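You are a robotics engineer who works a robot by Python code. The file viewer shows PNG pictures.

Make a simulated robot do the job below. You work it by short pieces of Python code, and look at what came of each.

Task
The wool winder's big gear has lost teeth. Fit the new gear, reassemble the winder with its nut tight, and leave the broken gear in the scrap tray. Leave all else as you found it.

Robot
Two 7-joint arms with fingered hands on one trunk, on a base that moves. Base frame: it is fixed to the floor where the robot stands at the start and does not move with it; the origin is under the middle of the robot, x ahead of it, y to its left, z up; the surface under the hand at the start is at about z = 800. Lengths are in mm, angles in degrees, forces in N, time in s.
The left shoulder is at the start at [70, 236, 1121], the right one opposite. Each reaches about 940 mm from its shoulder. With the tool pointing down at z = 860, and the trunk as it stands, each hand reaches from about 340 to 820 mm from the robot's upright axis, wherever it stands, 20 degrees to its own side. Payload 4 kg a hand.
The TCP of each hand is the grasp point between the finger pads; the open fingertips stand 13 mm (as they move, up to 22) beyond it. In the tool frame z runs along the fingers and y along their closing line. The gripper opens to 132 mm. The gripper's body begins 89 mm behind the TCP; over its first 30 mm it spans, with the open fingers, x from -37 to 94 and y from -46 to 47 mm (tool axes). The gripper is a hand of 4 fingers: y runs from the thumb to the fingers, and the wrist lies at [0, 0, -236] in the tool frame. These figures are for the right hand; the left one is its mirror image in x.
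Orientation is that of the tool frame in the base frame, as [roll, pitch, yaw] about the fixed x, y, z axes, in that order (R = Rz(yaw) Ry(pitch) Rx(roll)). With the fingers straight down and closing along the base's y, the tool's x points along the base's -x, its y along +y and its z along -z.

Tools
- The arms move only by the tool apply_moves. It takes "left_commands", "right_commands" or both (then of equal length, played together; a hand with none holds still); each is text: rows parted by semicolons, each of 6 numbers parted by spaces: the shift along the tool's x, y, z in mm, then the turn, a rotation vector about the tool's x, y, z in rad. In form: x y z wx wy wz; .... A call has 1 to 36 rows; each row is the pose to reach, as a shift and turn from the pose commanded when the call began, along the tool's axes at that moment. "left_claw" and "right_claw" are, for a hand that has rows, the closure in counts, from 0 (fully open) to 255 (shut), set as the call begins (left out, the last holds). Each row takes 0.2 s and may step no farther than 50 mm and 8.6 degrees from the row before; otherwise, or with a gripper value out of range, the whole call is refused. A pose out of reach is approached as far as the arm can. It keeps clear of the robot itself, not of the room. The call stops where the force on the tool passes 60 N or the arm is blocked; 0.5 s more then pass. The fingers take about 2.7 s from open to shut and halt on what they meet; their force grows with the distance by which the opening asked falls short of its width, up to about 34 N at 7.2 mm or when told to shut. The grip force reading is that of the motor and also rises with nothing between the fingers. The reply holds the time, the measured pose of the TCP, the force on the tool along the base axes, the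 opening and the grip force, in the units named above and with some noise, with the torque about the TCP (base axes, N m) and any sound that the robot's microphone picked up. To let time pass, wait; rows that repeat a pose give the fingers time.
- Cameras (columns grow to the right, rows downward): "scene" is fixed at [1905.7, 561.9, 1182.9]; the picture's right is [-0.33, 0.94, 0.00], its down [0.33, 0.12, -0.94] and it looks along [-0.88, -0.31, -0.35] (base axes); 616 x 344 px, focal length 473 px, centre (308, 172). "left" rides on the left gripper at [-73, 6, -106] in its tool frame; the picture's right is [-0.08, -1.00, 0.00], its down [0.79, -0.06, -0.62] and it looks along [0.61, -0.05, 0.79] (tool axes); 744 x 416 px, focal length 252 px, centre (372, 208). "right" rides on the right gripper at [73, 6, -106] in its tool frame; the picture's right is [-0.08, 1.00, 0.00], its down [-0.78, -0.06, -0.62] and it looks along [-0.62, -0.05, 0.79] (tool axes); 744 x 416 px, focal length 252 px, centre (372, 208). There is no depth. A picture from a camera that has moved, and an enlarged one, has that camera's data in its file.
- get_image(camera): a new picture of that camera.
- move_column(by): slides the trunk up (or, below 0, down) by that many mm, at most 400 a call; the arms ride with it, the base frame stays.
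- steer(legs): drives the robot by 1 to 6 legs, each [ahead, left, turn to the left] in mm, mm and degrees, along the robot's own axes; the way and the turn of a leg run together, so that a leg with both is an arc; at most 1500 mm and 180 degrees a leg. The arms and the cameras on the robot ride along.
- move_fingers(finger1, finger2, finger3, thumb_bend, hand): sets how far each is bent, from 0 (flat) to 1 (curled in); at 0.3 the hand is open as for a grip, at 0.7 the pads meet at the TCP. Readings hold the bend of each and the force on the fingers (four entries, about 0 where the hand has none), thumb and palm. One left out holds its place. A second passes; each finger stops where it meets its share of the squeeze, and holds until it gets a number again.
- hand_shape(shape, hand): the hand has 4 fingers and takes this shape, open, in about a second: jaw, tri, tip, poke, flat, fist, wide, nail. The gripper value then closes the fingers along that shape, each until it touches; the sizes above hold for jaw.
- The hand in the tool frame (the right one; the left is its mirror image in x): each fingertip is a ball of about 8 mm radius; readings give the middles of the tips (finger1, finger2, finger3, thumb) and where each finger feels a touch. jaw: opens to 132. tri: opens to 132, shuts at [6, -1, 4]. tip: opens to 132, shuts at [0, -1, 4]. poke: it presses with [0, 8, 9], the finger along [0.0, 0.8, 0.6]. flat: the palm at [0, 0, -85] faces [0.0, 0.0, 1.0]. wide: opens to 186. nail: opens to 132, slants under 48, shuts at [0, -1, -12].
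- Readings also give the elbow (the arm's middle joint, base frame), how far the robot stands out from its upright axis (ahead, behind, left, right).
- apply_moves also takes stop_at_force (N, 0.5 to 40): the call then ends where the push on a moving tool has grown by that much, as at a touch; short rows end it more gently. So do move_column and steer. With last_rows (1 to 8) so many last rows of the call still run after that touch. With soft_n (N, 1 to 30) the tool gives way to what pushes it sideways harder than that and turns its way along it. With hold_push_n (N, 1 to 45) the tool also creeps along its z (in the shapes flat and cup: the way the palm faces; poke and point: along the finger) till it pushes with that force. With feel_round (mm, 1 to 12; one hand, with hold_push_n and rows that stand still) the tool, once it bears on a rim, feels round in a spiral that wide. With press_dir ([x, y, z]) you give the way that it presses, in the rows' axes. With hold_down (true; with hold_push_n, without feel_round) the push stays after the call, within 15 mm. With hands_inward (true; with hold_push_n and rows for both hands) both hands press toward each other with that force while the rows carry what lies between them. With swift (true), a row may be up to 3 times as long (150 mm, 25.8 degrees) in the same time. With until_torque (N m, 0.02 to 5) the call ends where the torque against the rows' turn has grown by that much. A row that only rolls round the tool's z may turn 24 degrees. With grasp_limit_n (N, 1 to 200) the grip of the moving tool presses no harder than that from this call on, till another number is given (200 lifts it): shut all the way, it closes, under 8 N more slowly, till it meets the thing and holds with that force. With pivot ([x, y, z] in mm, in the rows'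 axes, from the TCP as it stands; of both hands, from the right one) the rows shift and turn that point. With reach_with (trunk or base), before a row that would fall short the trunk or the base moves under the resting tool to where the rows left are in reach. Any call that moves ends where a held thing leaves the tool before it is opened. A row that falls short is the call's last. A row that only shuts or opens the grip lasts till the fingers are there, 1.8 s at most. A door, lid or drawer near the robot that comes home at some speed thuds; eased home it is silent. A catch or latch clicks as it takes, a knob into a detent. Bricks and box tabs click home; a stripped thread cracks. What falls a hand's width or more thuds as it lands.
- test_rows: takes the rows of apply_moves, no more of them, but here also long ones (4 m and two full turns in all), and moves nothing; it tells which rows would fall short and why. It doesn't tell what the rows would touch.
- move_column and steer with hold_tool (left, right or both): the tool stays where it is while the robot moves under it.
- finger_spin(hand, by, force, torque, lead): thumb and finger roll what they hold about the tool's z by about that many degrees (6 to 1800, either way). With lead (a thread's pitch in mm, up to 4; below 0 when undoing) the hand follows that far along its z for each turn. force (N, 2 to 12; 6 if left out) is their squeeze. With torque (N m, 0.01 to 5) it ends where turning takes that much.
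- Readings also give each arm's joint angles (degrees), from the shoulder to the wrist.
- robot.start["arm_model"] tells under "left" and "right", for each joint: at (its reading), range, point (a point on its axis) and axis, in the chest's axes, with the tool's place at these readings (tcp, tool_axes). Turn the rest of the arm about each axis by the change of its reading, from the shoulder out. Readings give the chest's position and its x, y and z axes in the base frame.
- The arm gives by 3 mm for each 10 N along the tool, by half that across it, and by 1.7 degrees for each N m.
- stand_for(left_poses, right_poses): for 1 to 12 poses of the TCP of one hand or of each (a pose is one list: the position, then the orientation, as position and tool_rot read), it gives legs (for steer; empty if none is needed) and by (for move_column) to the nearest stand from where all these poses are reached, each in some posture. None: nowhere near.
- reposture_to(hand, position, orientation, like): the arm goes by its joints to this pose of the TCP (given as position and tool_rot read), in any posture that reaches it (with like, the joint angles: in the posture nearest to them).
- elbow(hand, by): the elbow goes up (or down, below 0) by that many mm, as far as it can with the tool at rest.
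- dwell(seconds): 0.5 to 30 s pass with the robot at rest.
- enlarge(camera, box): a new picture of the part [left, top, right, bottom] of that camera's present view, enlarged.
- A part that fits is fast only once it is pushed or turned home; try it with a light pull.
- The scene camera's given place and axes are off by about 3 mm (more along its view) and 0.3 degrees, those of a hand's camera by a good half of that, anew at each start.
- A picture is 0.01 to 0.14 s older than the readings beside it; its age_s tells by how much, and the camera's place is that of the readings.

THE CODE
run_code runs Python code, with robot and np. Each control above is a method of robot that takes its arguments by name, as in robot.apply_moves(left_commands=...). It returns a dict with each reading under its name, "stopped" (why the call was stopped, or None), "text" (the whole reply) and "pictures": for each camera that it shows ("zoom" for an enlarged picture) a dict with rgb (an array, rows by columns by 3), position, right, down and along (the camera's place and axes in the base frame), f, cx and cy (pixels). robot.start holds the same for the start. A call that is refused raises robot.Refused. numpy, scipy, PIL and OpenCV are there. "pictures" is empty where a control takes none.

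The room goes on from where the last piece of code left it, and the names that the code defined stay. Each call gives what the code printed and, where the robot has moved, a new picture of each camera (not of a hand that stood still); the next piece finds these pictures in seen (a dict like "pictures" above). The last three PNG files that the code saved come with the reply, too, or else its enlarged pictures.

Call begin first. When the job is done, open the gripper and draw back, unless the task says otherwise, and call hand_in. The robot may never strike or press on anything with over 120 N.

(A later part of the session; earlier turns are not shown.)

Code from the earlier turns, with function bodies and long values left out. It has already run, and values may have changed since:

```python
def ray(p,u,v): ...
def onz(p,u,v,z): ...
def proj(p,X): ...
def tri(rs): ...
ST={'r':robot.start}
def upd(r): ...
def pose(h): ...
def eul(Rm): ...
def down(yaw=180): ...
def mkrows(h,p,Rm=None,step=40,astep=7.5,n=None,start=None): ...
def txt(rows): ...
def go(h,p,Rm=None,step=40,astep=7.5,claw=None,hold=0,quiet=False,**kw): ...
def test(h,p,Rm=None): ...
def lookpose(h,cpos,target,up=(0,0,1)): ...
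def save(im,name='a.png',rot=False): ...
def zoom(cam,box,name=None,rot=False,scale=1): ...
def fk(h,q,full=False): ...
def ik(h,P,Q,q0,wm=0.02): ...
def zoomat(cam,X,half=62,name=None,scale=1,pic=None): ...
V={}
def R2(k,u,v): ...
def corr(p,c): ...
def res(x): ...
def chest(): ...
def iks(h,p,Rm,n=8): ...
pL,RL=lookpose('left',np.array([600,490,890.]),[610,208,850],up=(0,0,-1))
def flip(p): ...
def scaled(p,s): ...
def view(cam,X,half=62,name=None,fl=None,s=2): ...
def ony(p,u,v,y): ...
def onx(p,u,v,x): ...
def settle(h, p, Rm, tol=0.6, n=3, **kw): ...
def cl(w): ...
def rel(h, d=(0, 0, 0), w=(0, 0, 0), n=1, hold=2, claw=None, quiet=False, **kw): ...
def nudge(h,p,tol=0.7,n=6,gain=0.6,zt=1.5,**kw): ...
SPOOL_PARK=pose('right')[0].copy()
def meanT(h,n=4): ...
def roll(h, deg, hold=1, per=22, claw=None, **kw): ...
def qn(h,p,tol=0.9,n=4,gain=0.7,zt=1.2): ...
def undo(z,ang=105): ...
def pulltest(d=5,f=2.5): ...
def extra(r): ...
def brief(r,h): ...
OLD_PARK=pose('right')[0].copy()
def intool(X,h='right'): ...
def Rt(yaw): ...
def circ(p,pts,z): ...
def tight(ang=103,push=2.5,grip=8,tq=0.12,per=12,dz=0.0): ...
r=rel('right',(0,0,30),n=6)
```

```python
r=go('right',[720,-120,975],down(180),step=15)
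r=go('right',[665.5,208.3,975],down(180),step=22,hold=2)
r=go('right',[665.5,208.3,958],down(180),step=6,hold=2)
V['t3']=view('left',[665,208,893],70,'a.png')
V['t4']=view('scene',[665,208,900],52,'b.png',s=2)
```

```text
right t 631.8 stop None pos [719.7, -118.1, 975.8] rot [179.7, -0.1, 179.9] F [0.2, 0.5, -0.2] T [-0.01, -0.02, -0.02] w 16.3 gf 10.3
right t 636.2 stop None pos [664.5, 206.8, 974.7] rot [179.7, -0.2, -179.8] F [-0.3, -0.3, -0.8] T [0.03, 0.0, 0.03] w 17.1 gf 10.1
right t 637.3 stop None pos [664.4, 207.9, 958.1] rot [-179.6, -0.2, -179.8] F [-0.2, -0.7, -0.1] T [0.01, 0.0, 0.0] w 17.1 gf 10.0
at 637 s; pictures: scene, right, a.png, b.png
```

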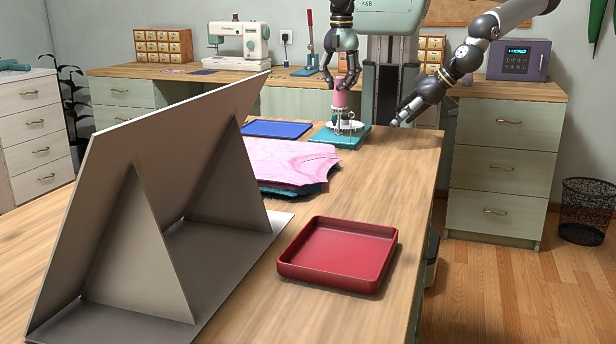

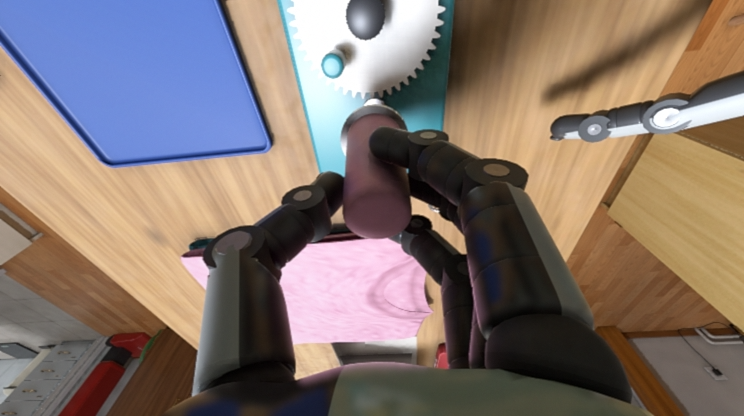

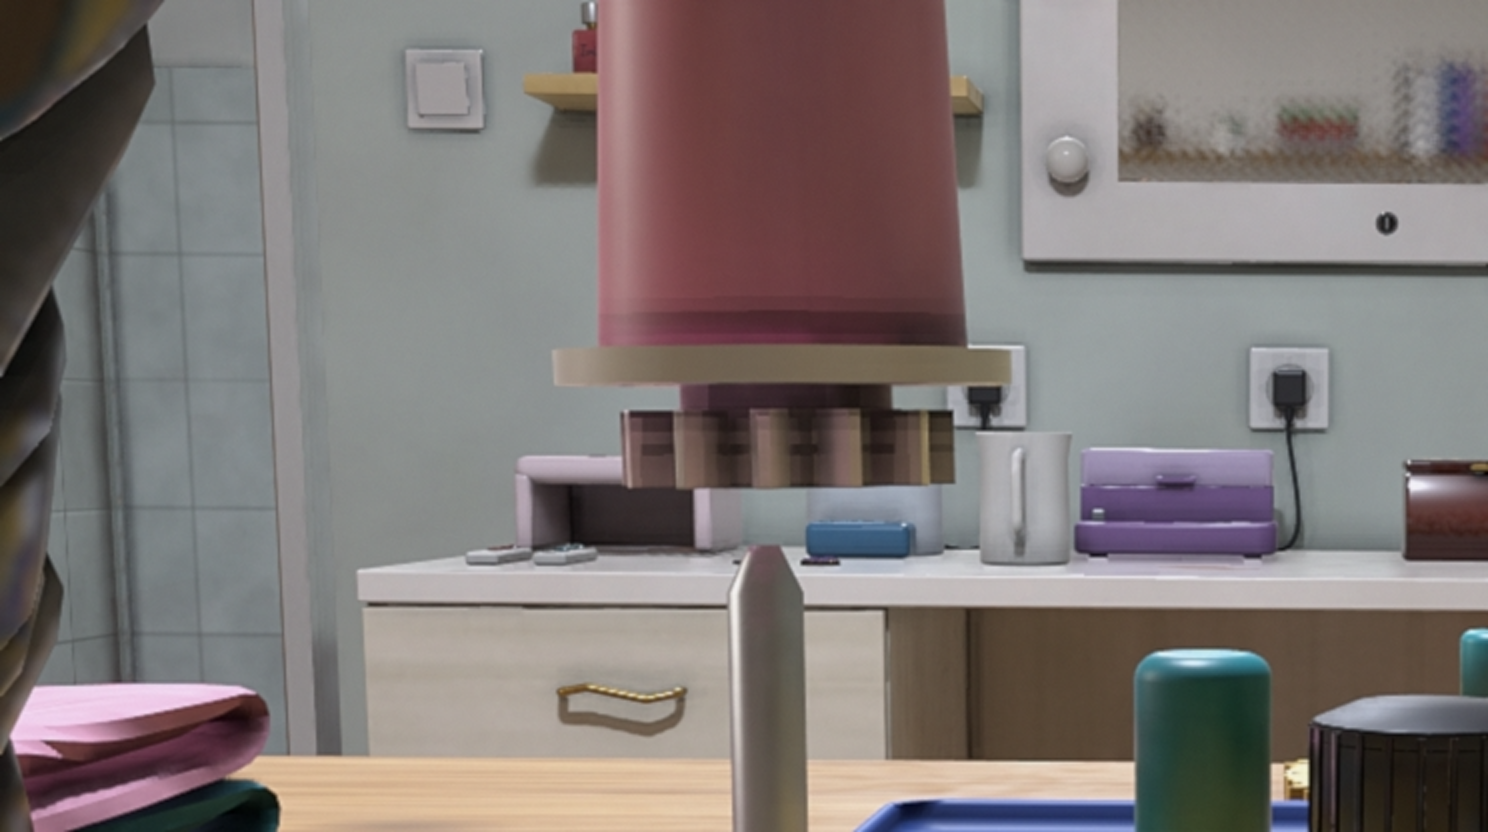

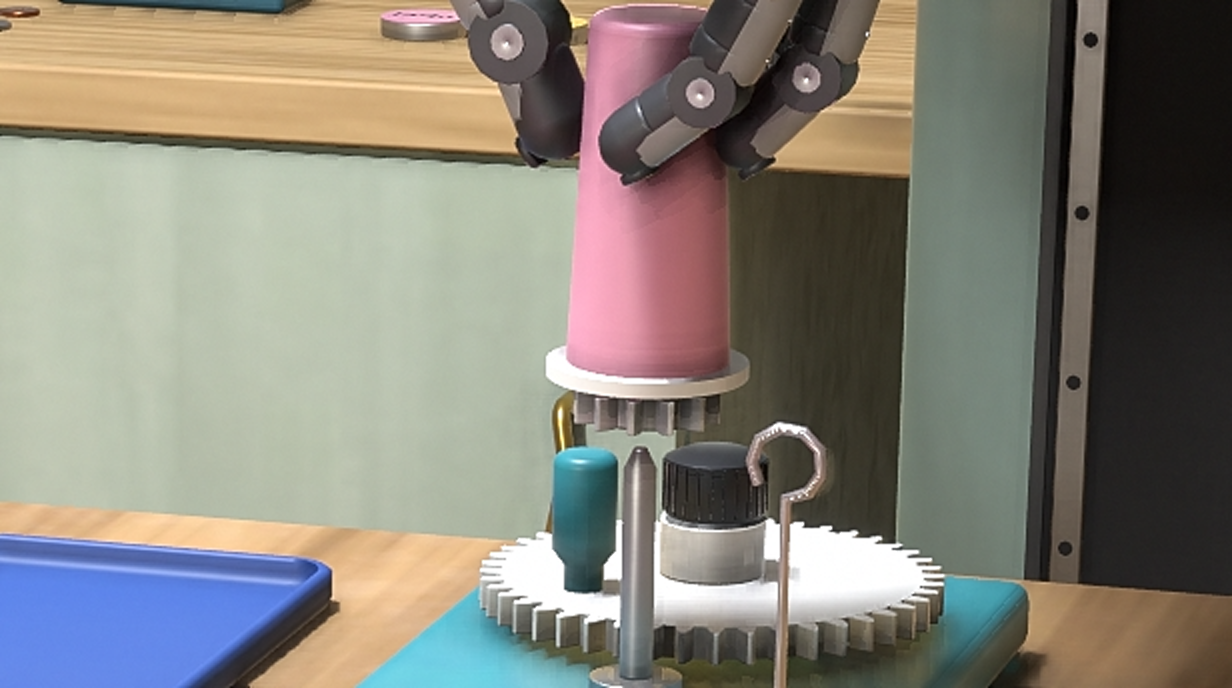

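```python
r=rel('right',(1.7,1.1,-2),w=(-1.3,-0.6,0),n=2,hold=2)
V['t3']=view('left',[665,208,893],70,'a.png')
V['t4']=view('scene',[665,208,900],52,'b.png',s=2)
```

```text
right t 638.2 stop None pos [666.4, 208.0, 956.7] rot [-178.7, 0.8, -179.7] F [0.3, -0.6, -0.9] T [-0.02, 0.02, 0.01] w 17.1 gf 10.5
at 638 s; pictures: scene, a.png, b.png
```

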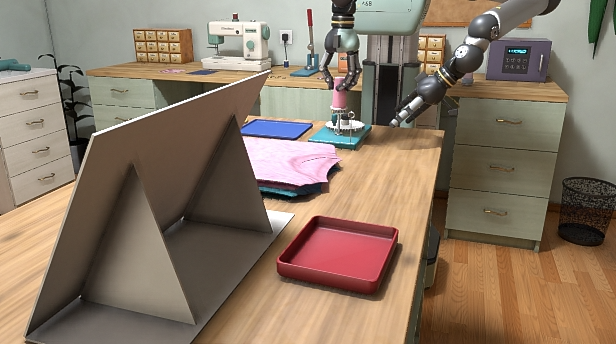

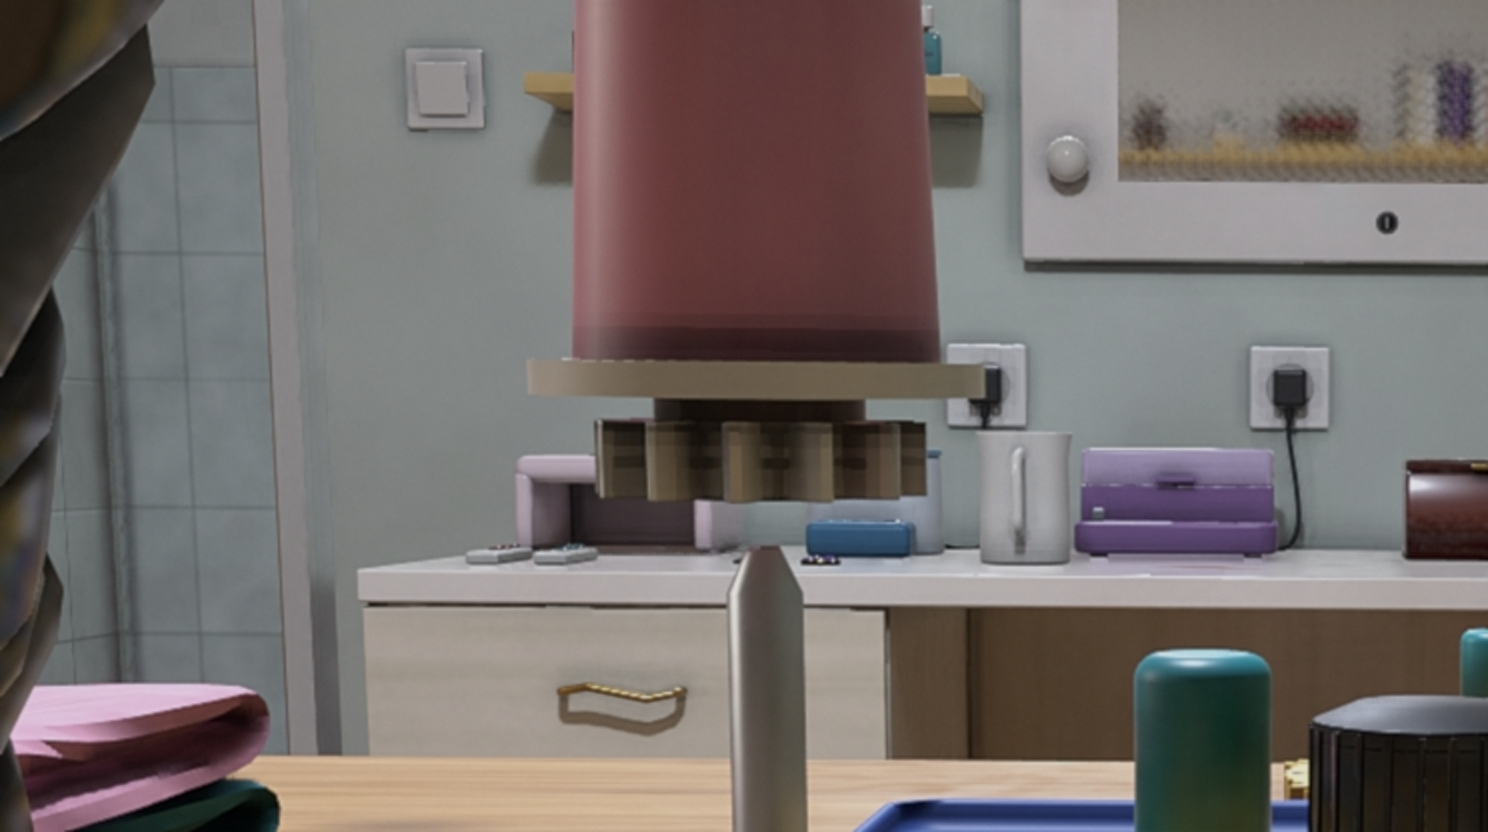

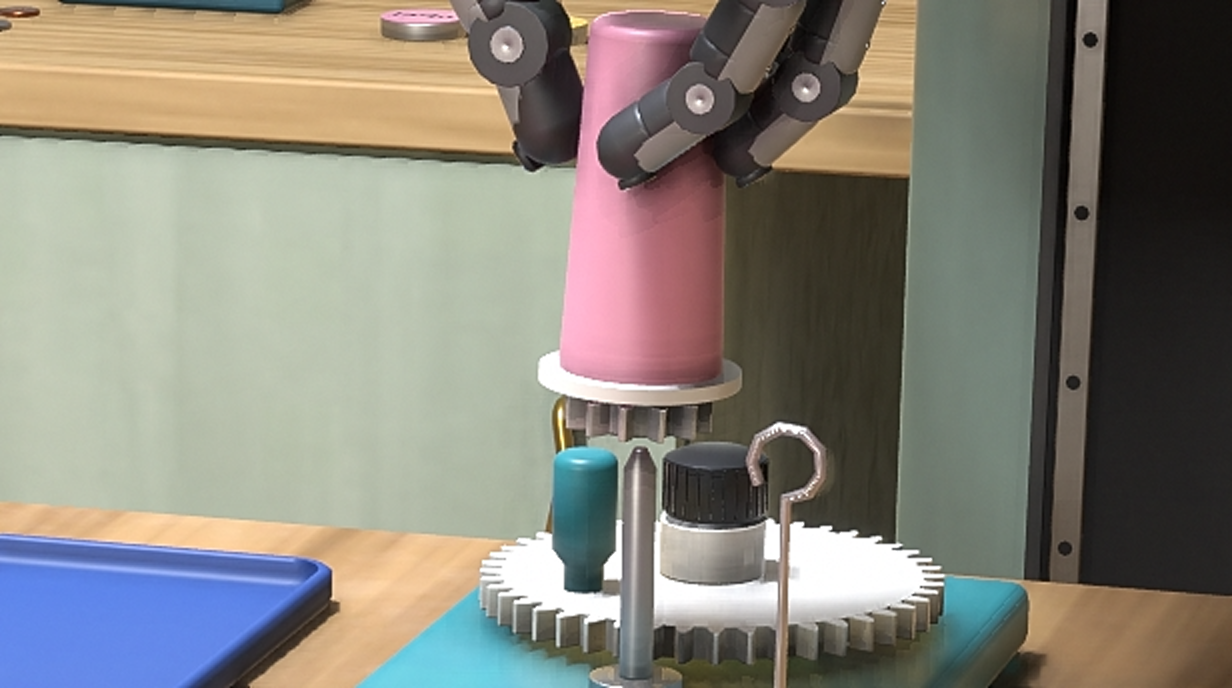

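```python
r=rel('right',(-0.2,0.3,-20),n=14,hold=1,stop_at_force=3)
if not r['stopped']:
    r=rel('right',(0,0,-28),n=14,hold=2,stop_at_force=4)
print(r.get('right_mean force'))
V['t3']=view('left',[655,208,840],62,'a.png')
V['t4']=view('scene',[665,208,850],52,'b.png',s=2)
```

```text
right t 641.4 stop None pos [667.1, 209.3, 935.3] rot [-178.7, 0.8, -179.7] F [0.2, 0.6, -0.4] T [0.02, -0.02, -0.01] w 17.2 gf 10.1
right t 644.8 stop None pos [665.9, 208.3, 909.6] rot [-178.4, 0.6, -179.9] F [1.4, -2.5, 1.2] T [-0.03, 0.02, 0.0] w 17.3 gf 10.0
[0.35, -2.13, 0.97]
at 645 s; pictures: scene, right, a.png, b.png
```

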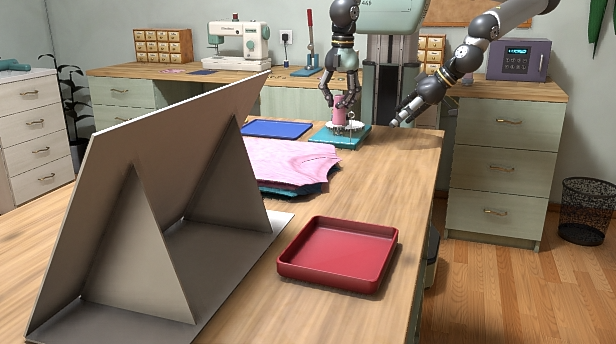

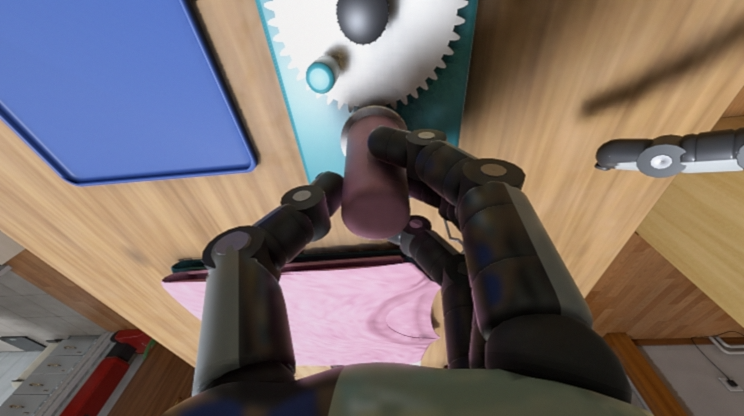

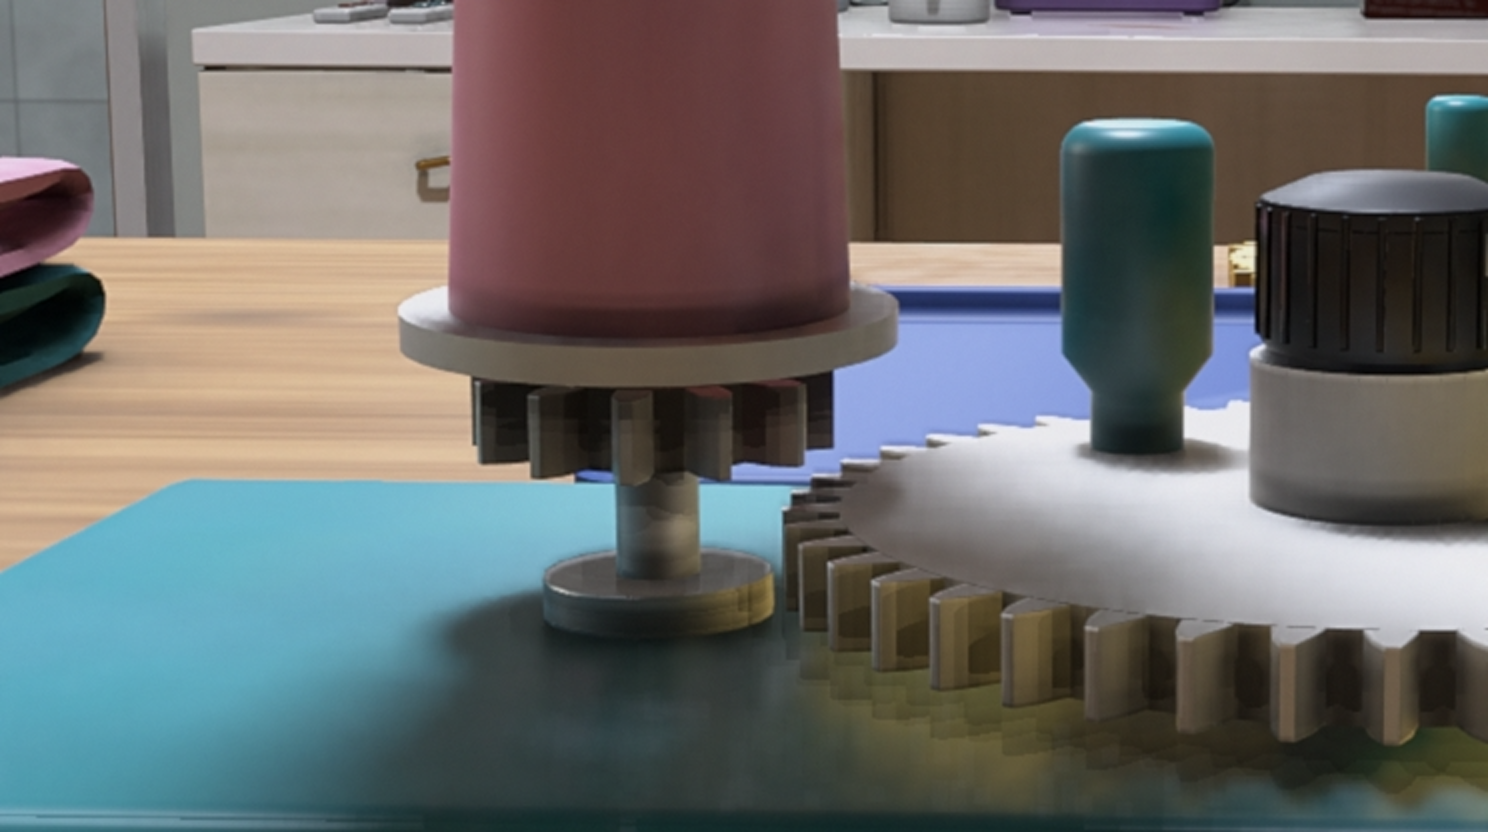

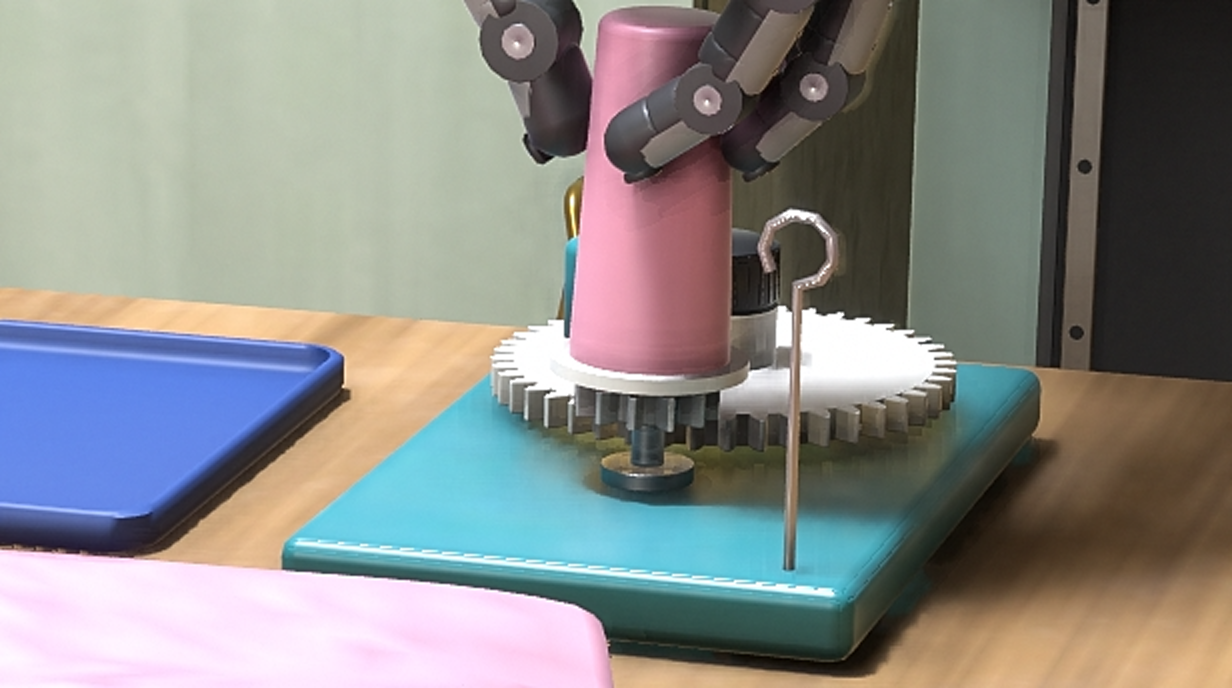

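```python
m=V['mesh0']
tips=[(309,183),(390,234),(475,272),(563,297),(652,309),(741,307),(829,297),(917,269),(1001,231),(1083,179),(1160,114)]
cg,rg_=circ(m,tips,832);sh=onz(m,759,412,824)[:2];print(cg,rg_,sh)
T=np.array([onz(m,u,v,832)[:2] for u,v in tips])
c0=sh-70*np.array([np.cos(np.radians(0.7)),np.sin(np.radians(0.7))])
ang=np.degrees(np.arctan2(*(T-c0).T[::-1]))-0.7;print(ang)
off_g=np.radians(ang[5])*55;print('gear tooth offset (+y)',off_g)
# pinion teeth from the left picture
p=V['t3'];cs=ony(p,656,440,208.3)
for u in (537,628,718,795):
    o,d=ray(p,u,440);d2=d[:2]/np.linalg.norm(d[:2]);w=o[:2]-cs[:2];b=w@d2;t=-b-np.sqrt(b*b-(w@w-17.5**2));X=w+t*d2;print(np.degrees(np.arctan2(X[1],X[0]))%30)
```

```text
[593.498 207.386] 57.483671298110615 [663.583 207.98 ]
[-41.265 -33.191 -25.081 -16.91   -8.759  -0.622   7.427  15.684  23.744
  31.958  40.152]
gear tooth offset (+y) -0.5968620931830397
6.053322166159717
5.1371365662831465
1.671461301936489
29.594143218593302
at 645 s; pictures: none, as the robot has not moved
```

```python
r=rel('right',(0,-0.8,0),w=(0,0,14),n=4,hold=2);print(r.get('right_mean force'))
r=rel('right',(0,0,-16),n=16,hold=1,stop_at_force=3.5)
r=upd(robot.dwell(seconds=0.5));print(r.get('right_mean force'))
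V['t3']=view('left',[655,208,840],62,'a.png')
```

```text
right t 646.2 stop None pos [666.7, 209.9, 907.6] rot [-178.4, 0.6, -166.0] F [1.1, -1.0, -0.5] T [0.02, 0.03, -0.01] w 17.5 gf 9.4
[0.55, -0.36, -0.7]
right t 649.6 stop stopped in row 15 (right hand): the force on the tool changed by as much as was asked; the commanded pose now lies on the row's line, as far along as the tool got pos [665.7, 208.4, 896.2] rot [-178.3, 0.5, -166.0] F [1.1, -1.6, 0.6] T [-0.02, -0.01, 0.0] w 16.6 gf 10.2
[1.36, -2.32, 1.27]
at 650 s; pictures: scene, right, a.png
```

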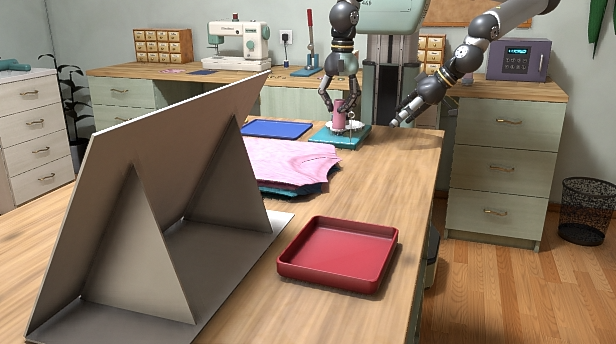

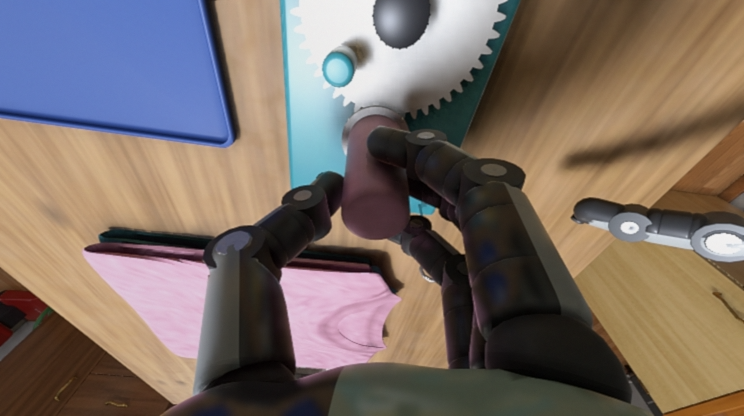

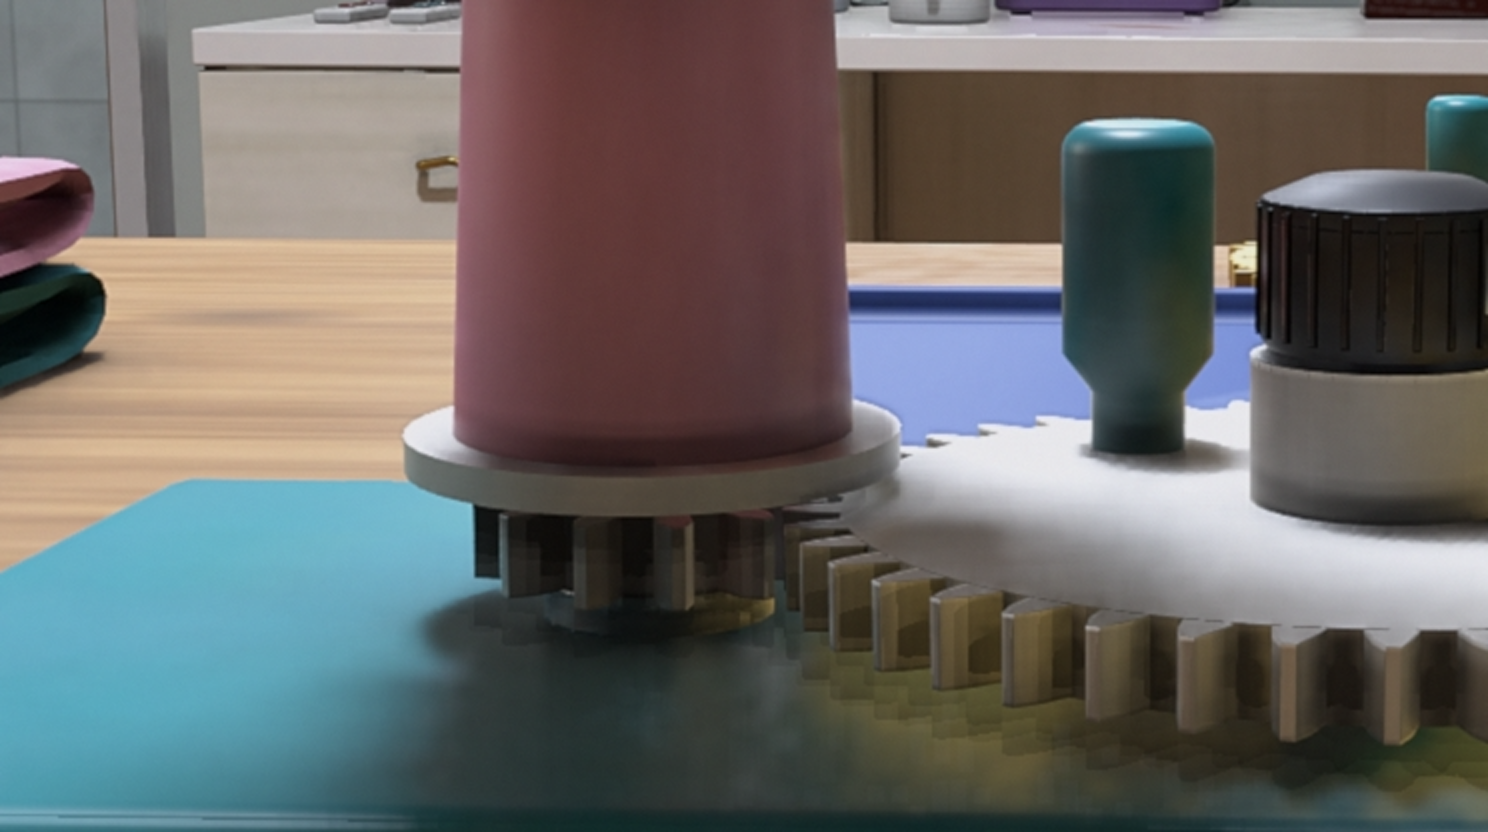

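```python
r=rel('right',(0.3,-0.6,0.4),w=(0,0,25),n=8,hold=2,until_torque=0.15)
V['t3']=view('left',[655,208,840],62,'b.png')
r=rel('right',claw=cl(70),hold=4)
r=rel('right',(0,0,70),n=7)
V['t4']=view('left',[625,208,860],130,'a.png')
print(ony(V['t4'],537,101,208.6))
```

```text
right t 652.2 stop None pos [665.7, 206.4, 898.2] rot [-178.4, 0.6, -140.8] F [-0.3, 0.7, 0.0] T [0.01, 0.02, -0.02] w 16.7 gf 10.4
right t 654.8 stop None pos [665.6, 206.3, 898.1] rot [-178.2, 0.5, -140.9] F [-0.2, -0.5, 1.0] T [-0.03, -0.02, -0.01] w 70.5 gf 0.0
right t 656.7 stop None pos [667.8, 207.0, 968.4] rot [-178.2, 0.6, -140.9] F [0.5, 0.5, -0.2] T [-0.01, 0.01, 0.0] w 70.4 gf 0.0
[664.568 208.6   920.42 ]
at 657 s; pictures: scene, right, b.png, a.png
```

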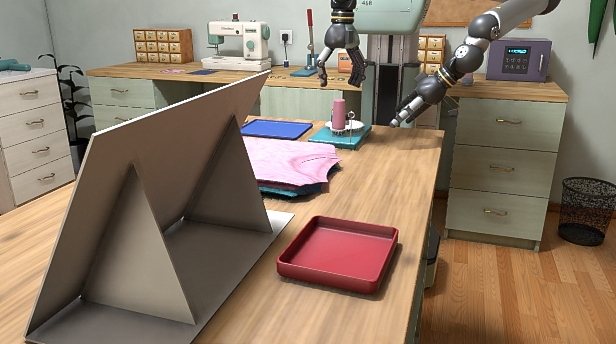

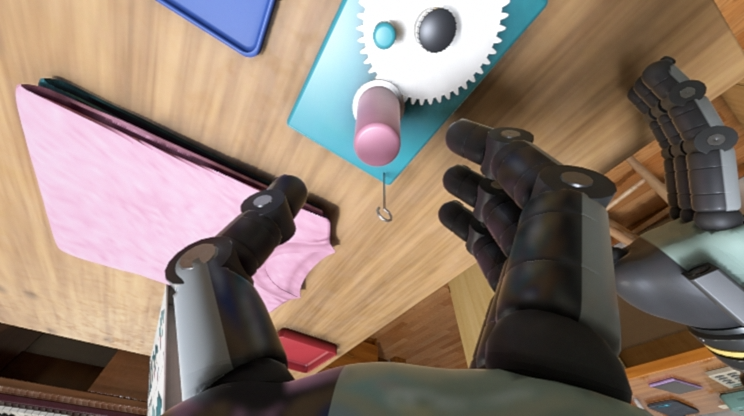

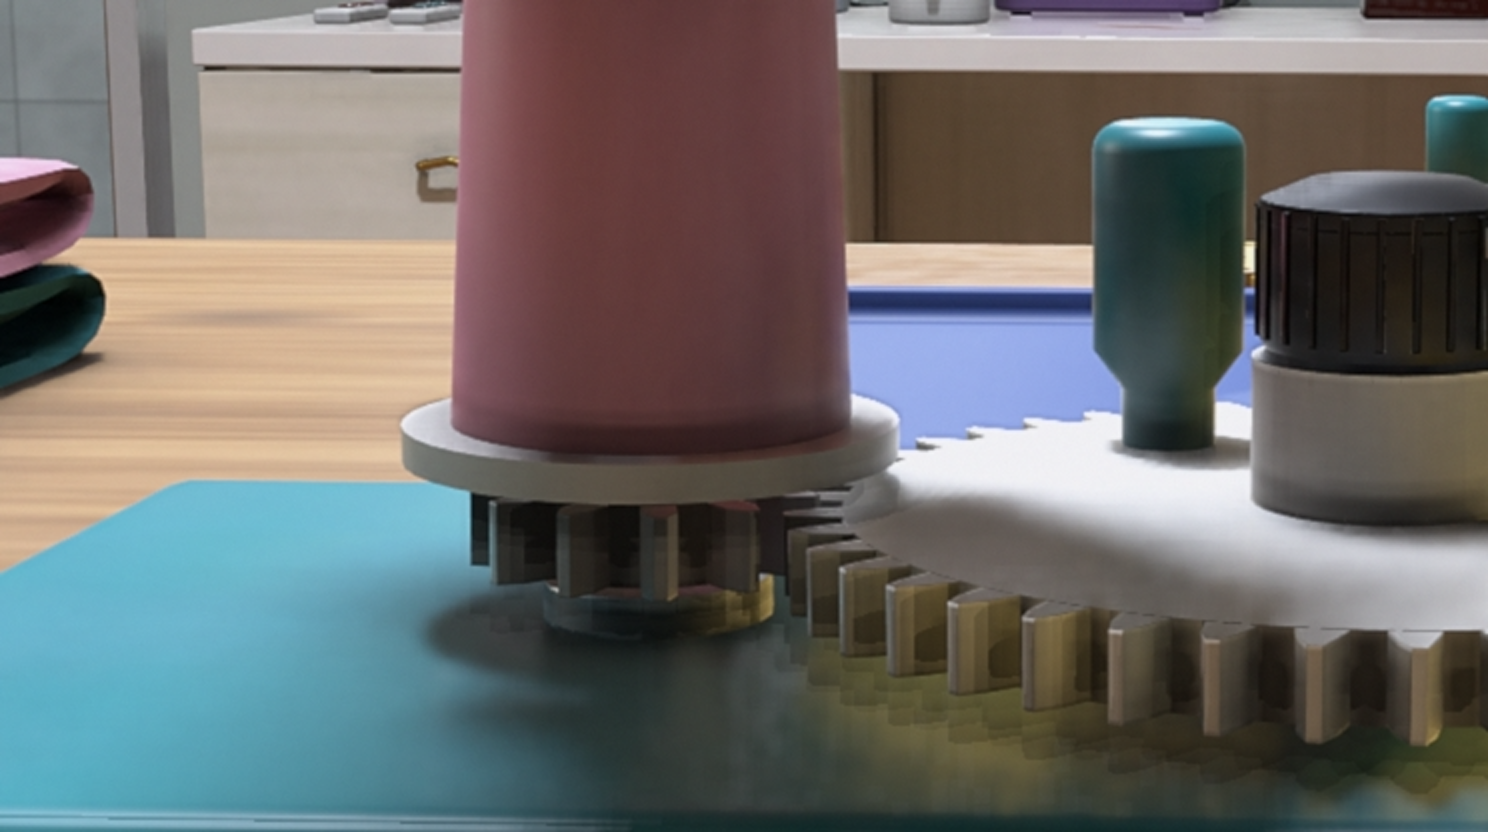

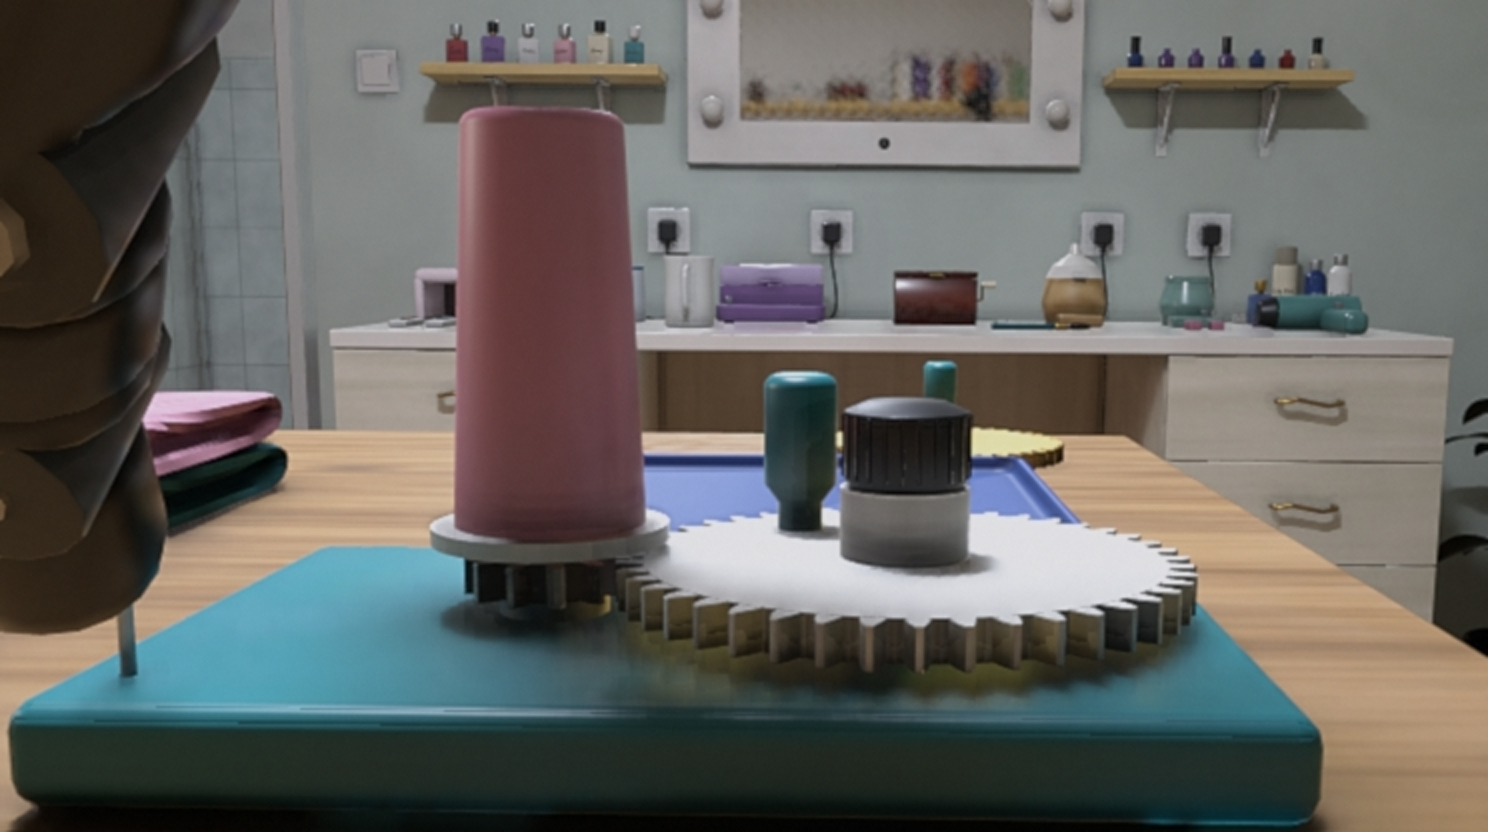

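```python
r=go('right',[620,60,1000],down(-120),step=30)
r=go('left',[600,450,1020],RL,step=30)
pS,RS=lookpose('left',np.array([520,640,1330.]),[1050,900,0],up=(0,0,-1))
print(pS,eul(RS));o=iks('left',pS,RS,8)
test('left',pS,RS)
```

```text
right t 658.4 stop None pos [618.7, 59.7, 998.0] rot [-180.0, 0.1, -120.0] F [0.9, 0.2, 0.4] T [0.01, -0.02, 0.01] w 70.4 gf 0.1
left t 660.2 stop None pos [598.8, 449.6, 1020.4] rot [-176.0, -44.0, -93.8] F [0.1, -0.2, 0.9] T [0.01, 0.0, -0.01] w 131.9 gf 0.1
[ 560.342  659.011 1208.195] [np.float64(178.79459813255988), np.float64(14.08623360371026), np.float64(21.57733874624646)]
left hand would fall short: row 14, 15, 16, 17 (row 14: joint 3, 5 at its end (1 is at the shoulder); short by 18.0 mm and 7.0 degrees; another posture of the arm reaches the last pose; with reach_with the robot looks for a place from which the rows are in reach)
left fingertips at the last pose, as now bent (base frame): [[567.0, 580.0, 1211.0], [588.0, 588.0, 1206.0], [609.0, 596.0, 1200.0], [533.0, 728.0, 1204.0]]
at 660 s; pictures: scene, right, left
```

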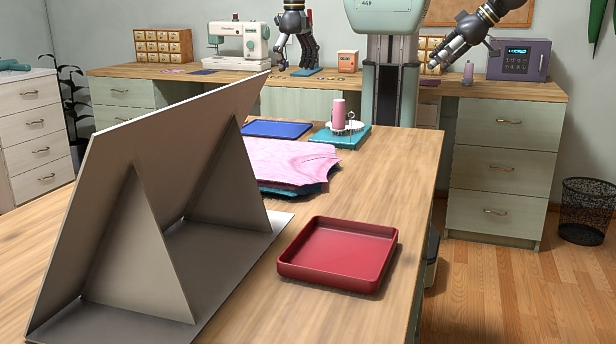

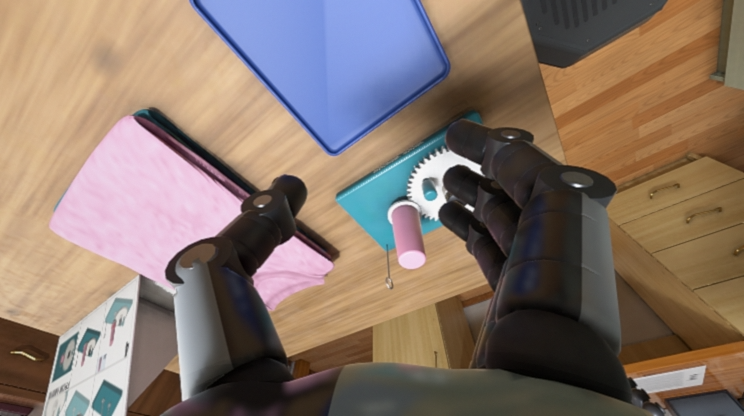

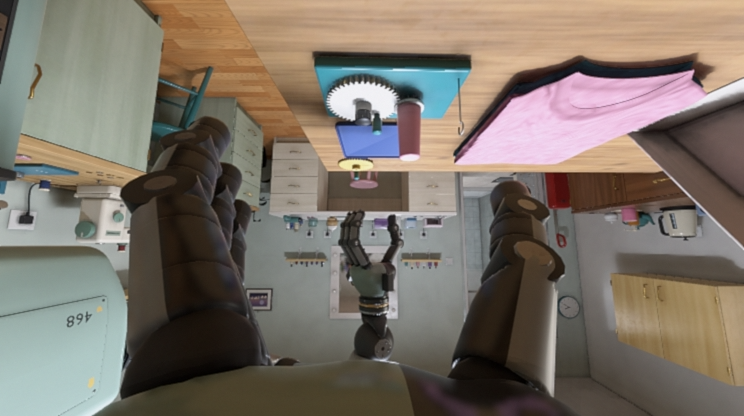

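```python
test('left',[560,620,1080],down(20))
r=go('left',[560,620,1080],down(20),step=30,hold=2);print(r['left_joint angles'])
P=robot.get_image(camera='left')['pictures']['left'];V['floor1']=scaled(flip(P),2);save(V['floor1']['rgb'],'a.png')
```

```text
every row is in reach
left fingertips at the last pose, as now bent (base frame): [[565.0, 542.0, 1075.0], [587.0, 550.0, 1076.0], [608.0, 558.0, 1076.0], [536.0, 691.0, 1077.0]]
left t 664.2 stop None pos [559.1, 619.6, 1081.2] rot [-179.6, -0.4, 19.9] F [-0.5, -0.9, 0.5] T [0.03, 0.01, -0.06] w 131.9 gf 0.1
[137.2, 51.3, -133.8, 93.7, -84.3, 26.3, 52.7]
at 664 s; pictures: scene, left, a.png
```

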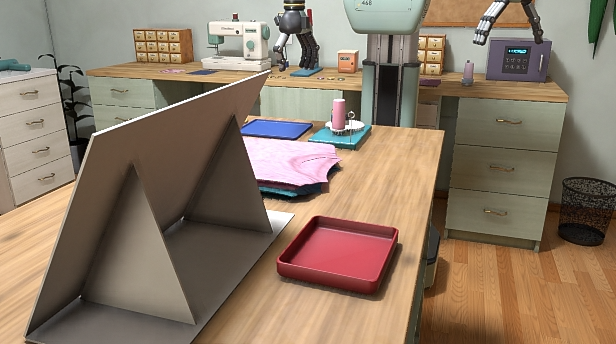

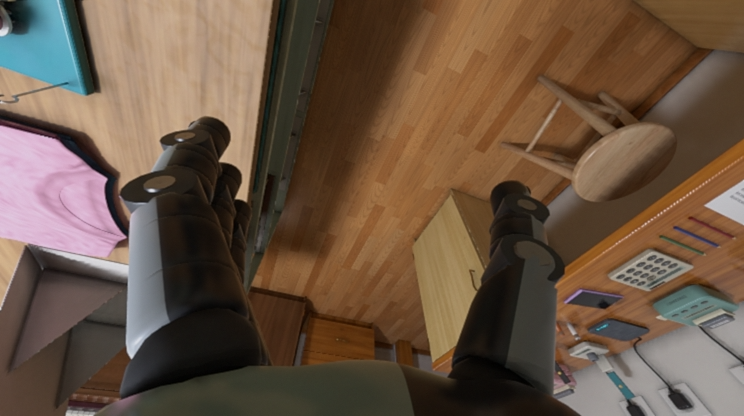

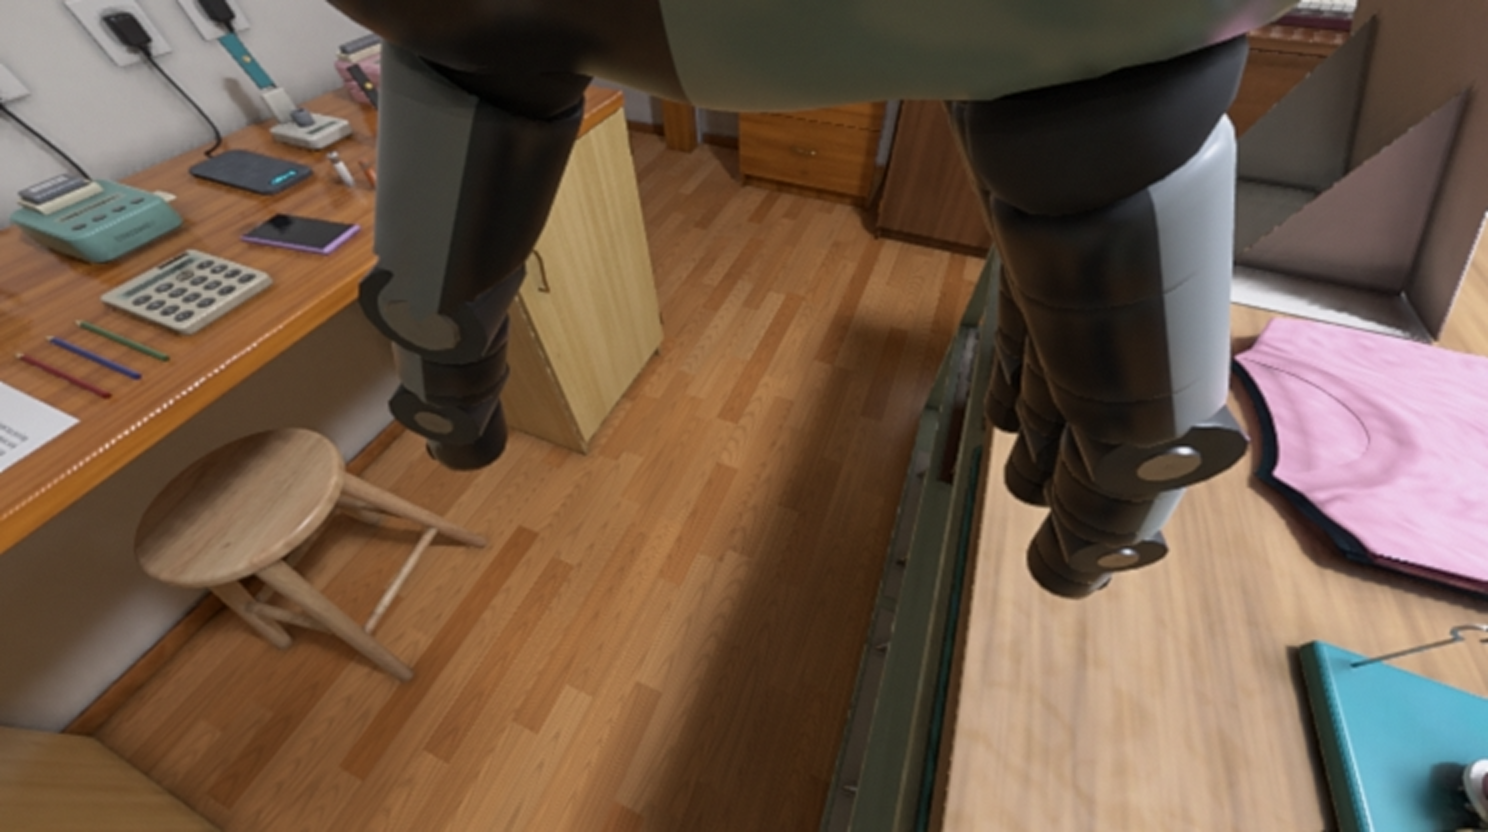

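```python
np.set_printoptions(precision=0,suppress=True)
p=V['floor1']
for n,uv,z in (('stool1',(410,677),0),('stool2',(484,545),0),('cab near',(586,452),0),('cab far',(661,350),0),('cabL',(210,828),0),('tablebase',(822,830),0),('tablebase2',(925,410),0),('tablebase3',(985,260),0),('tabletop',(943,830),800),('tabletop2',(992,430),800),('far',(878,236),0)):
    print(n,onz(p,*uv,z))
for z in (750,800,850,900): print('desk',z,onz(p,0,520,z),onz(p,360,275,z),onz(p,622,92,z))
print('seat',onz(p,345,470,600),onz(p,345,470,500))
S2=robot.get_image(camera='scene')['pictures']['scene']
V['tray']=view('scene',[1270,395,810],75,'a.png')
print(ST['r']['stands out'],ST['r']['robot x, y, heading'])
```

```text
stool1 [ 413. 1343.    0.]
stool2 [ 711. 1409.    0.]
cab near [1050. 1340.    0.]
cab far [1498. 1353.    0.]
cabL [  77. 1481.    0.]
tablebase [532. 459.   0.]
tablebase2 [1595.  491.    0.]
tablebase3 [2461.  432.    0.]
tabletop [535. 482. 800.]
tabletop2 [852. 494. 800.]
far [2458.  864.    0.]
desk 750 [ 404. 1333.  750.] [ 821. 1342.  750.] [1555. 1372.  750.]
desk 800 [ 414. 1248.  800.] [ 784. 1255.  800.] [1433. 1282.  800.]
desk 850 [ 424. 1162.  850.] [ 746. 1169.  850.] [1311. 1192.  850.]
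desk 900 [ 434. 1077.  900.] [ 708. 1083.  900.] [1189. 1102.  900.]
seat [ 608. 1246.  600.] [ 628. 1358.  500.]
[659.0, 288.0, 577.0, 416.0] [30.8, 212.1, -0.1]
at 664 s; pictures: a.png
```

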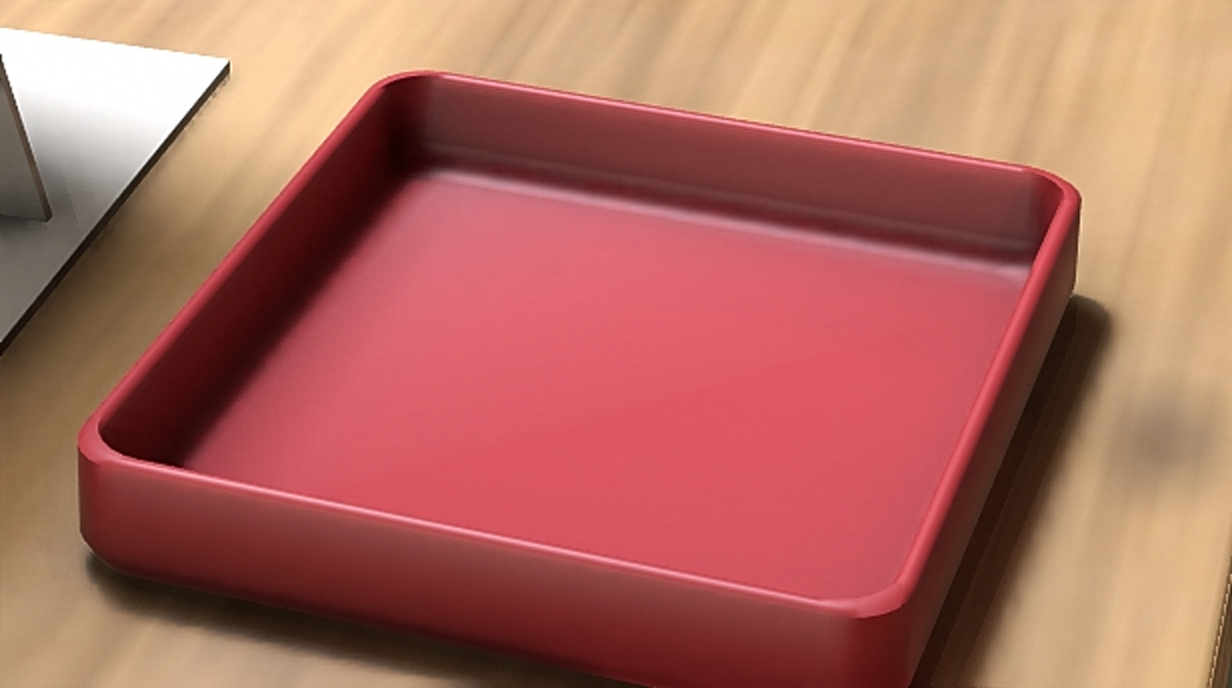

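```python
p=V['tray']
cs=[onz(p,*uv,825) for uv in ((395,66),(1090,175),(890,625),(65,455))];print(cs,np.mean(cs,0))
print('front bottom',onz(p,400,641,800),onz(p,400,525,825),'bin',onz(S2,560,230,0),onz(S2,587,245,0),onz(S2,613,238,0),'desk',onz(S2,540,250,0),onz(S2,445,238,0))
np.set_printoptions(precision=1,suppress=True)
for uv in ((271,69),(92,134)):
    print([onx(S2,*uv,x) for x in (1155,1560)])
r=go('left',[500,500,1080],down(-20),step=30);print(r['left_joint angles'],r['stands out'])
r=upd(robot.hand_shape(shape='tip',hand='right'))
r=go('right',[*OLD_PARK[:2],930],down(-90),step=30,claw=cl(40),hold=4)
r=go('right',[*OLD_PARK[:2],858],down(-90),step=15,hold=2)
V['t2']=view('right',[*OLD_PARK[:2],822],130,'b.png')
```

```text
[array([1197.,  325.,  825.]), array([1199.,  473.,  825.]), array([1369.,  468.,  825.]), array([1365.,  321.,  825.])] [1282.  397.  825.]
front bottom [1364.  382.  800.] [1367.  383.  825.] bin [-694. 1085.    0.] [-558. 1192.    0.] [-686. 1334.    0.] desk [-423.  962.    0.] [-395.  508.    0.]
[array([1155. ,  230.1, 1065.6]), array([1560. ,  409.1, 1128.9])]
[array([1155. , -182.7,  911.5]), array([1560. ,  219. , 1057.9])]
left t 665.8 stop None pos [501.1, 501.3, 1081.4] rot [179.8, 0.0, -20.3] F [-0.7, 0.3, -0.2] T [-0.03, 0.0, 0.01] w 131.9 gf 0.1
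[142.2, 47.4, -130.8, 115.7, -76.6, 29.9, 39.5] [659.0, 288.0, 558.0, 417.0]
right t 670.3 stop None pos [577.1, -179.0, 927.6] rot [-179.9, 0.2, -90.0] F [-0.6, 0.6, -0.1] T [-0.01, 0.01, -0.02] w 39.2 gf 0.0
right t 671.8 stop None pos [573.6, -181.4, 858.4] rot [-179.9, 0.2, -90.0] F [-0.4, -0.9, 0.7] T [0.03, 0.04, 0.01] w 39.2 gf 0.1
at 672 s; pictures: scene, right, left, b.png
```

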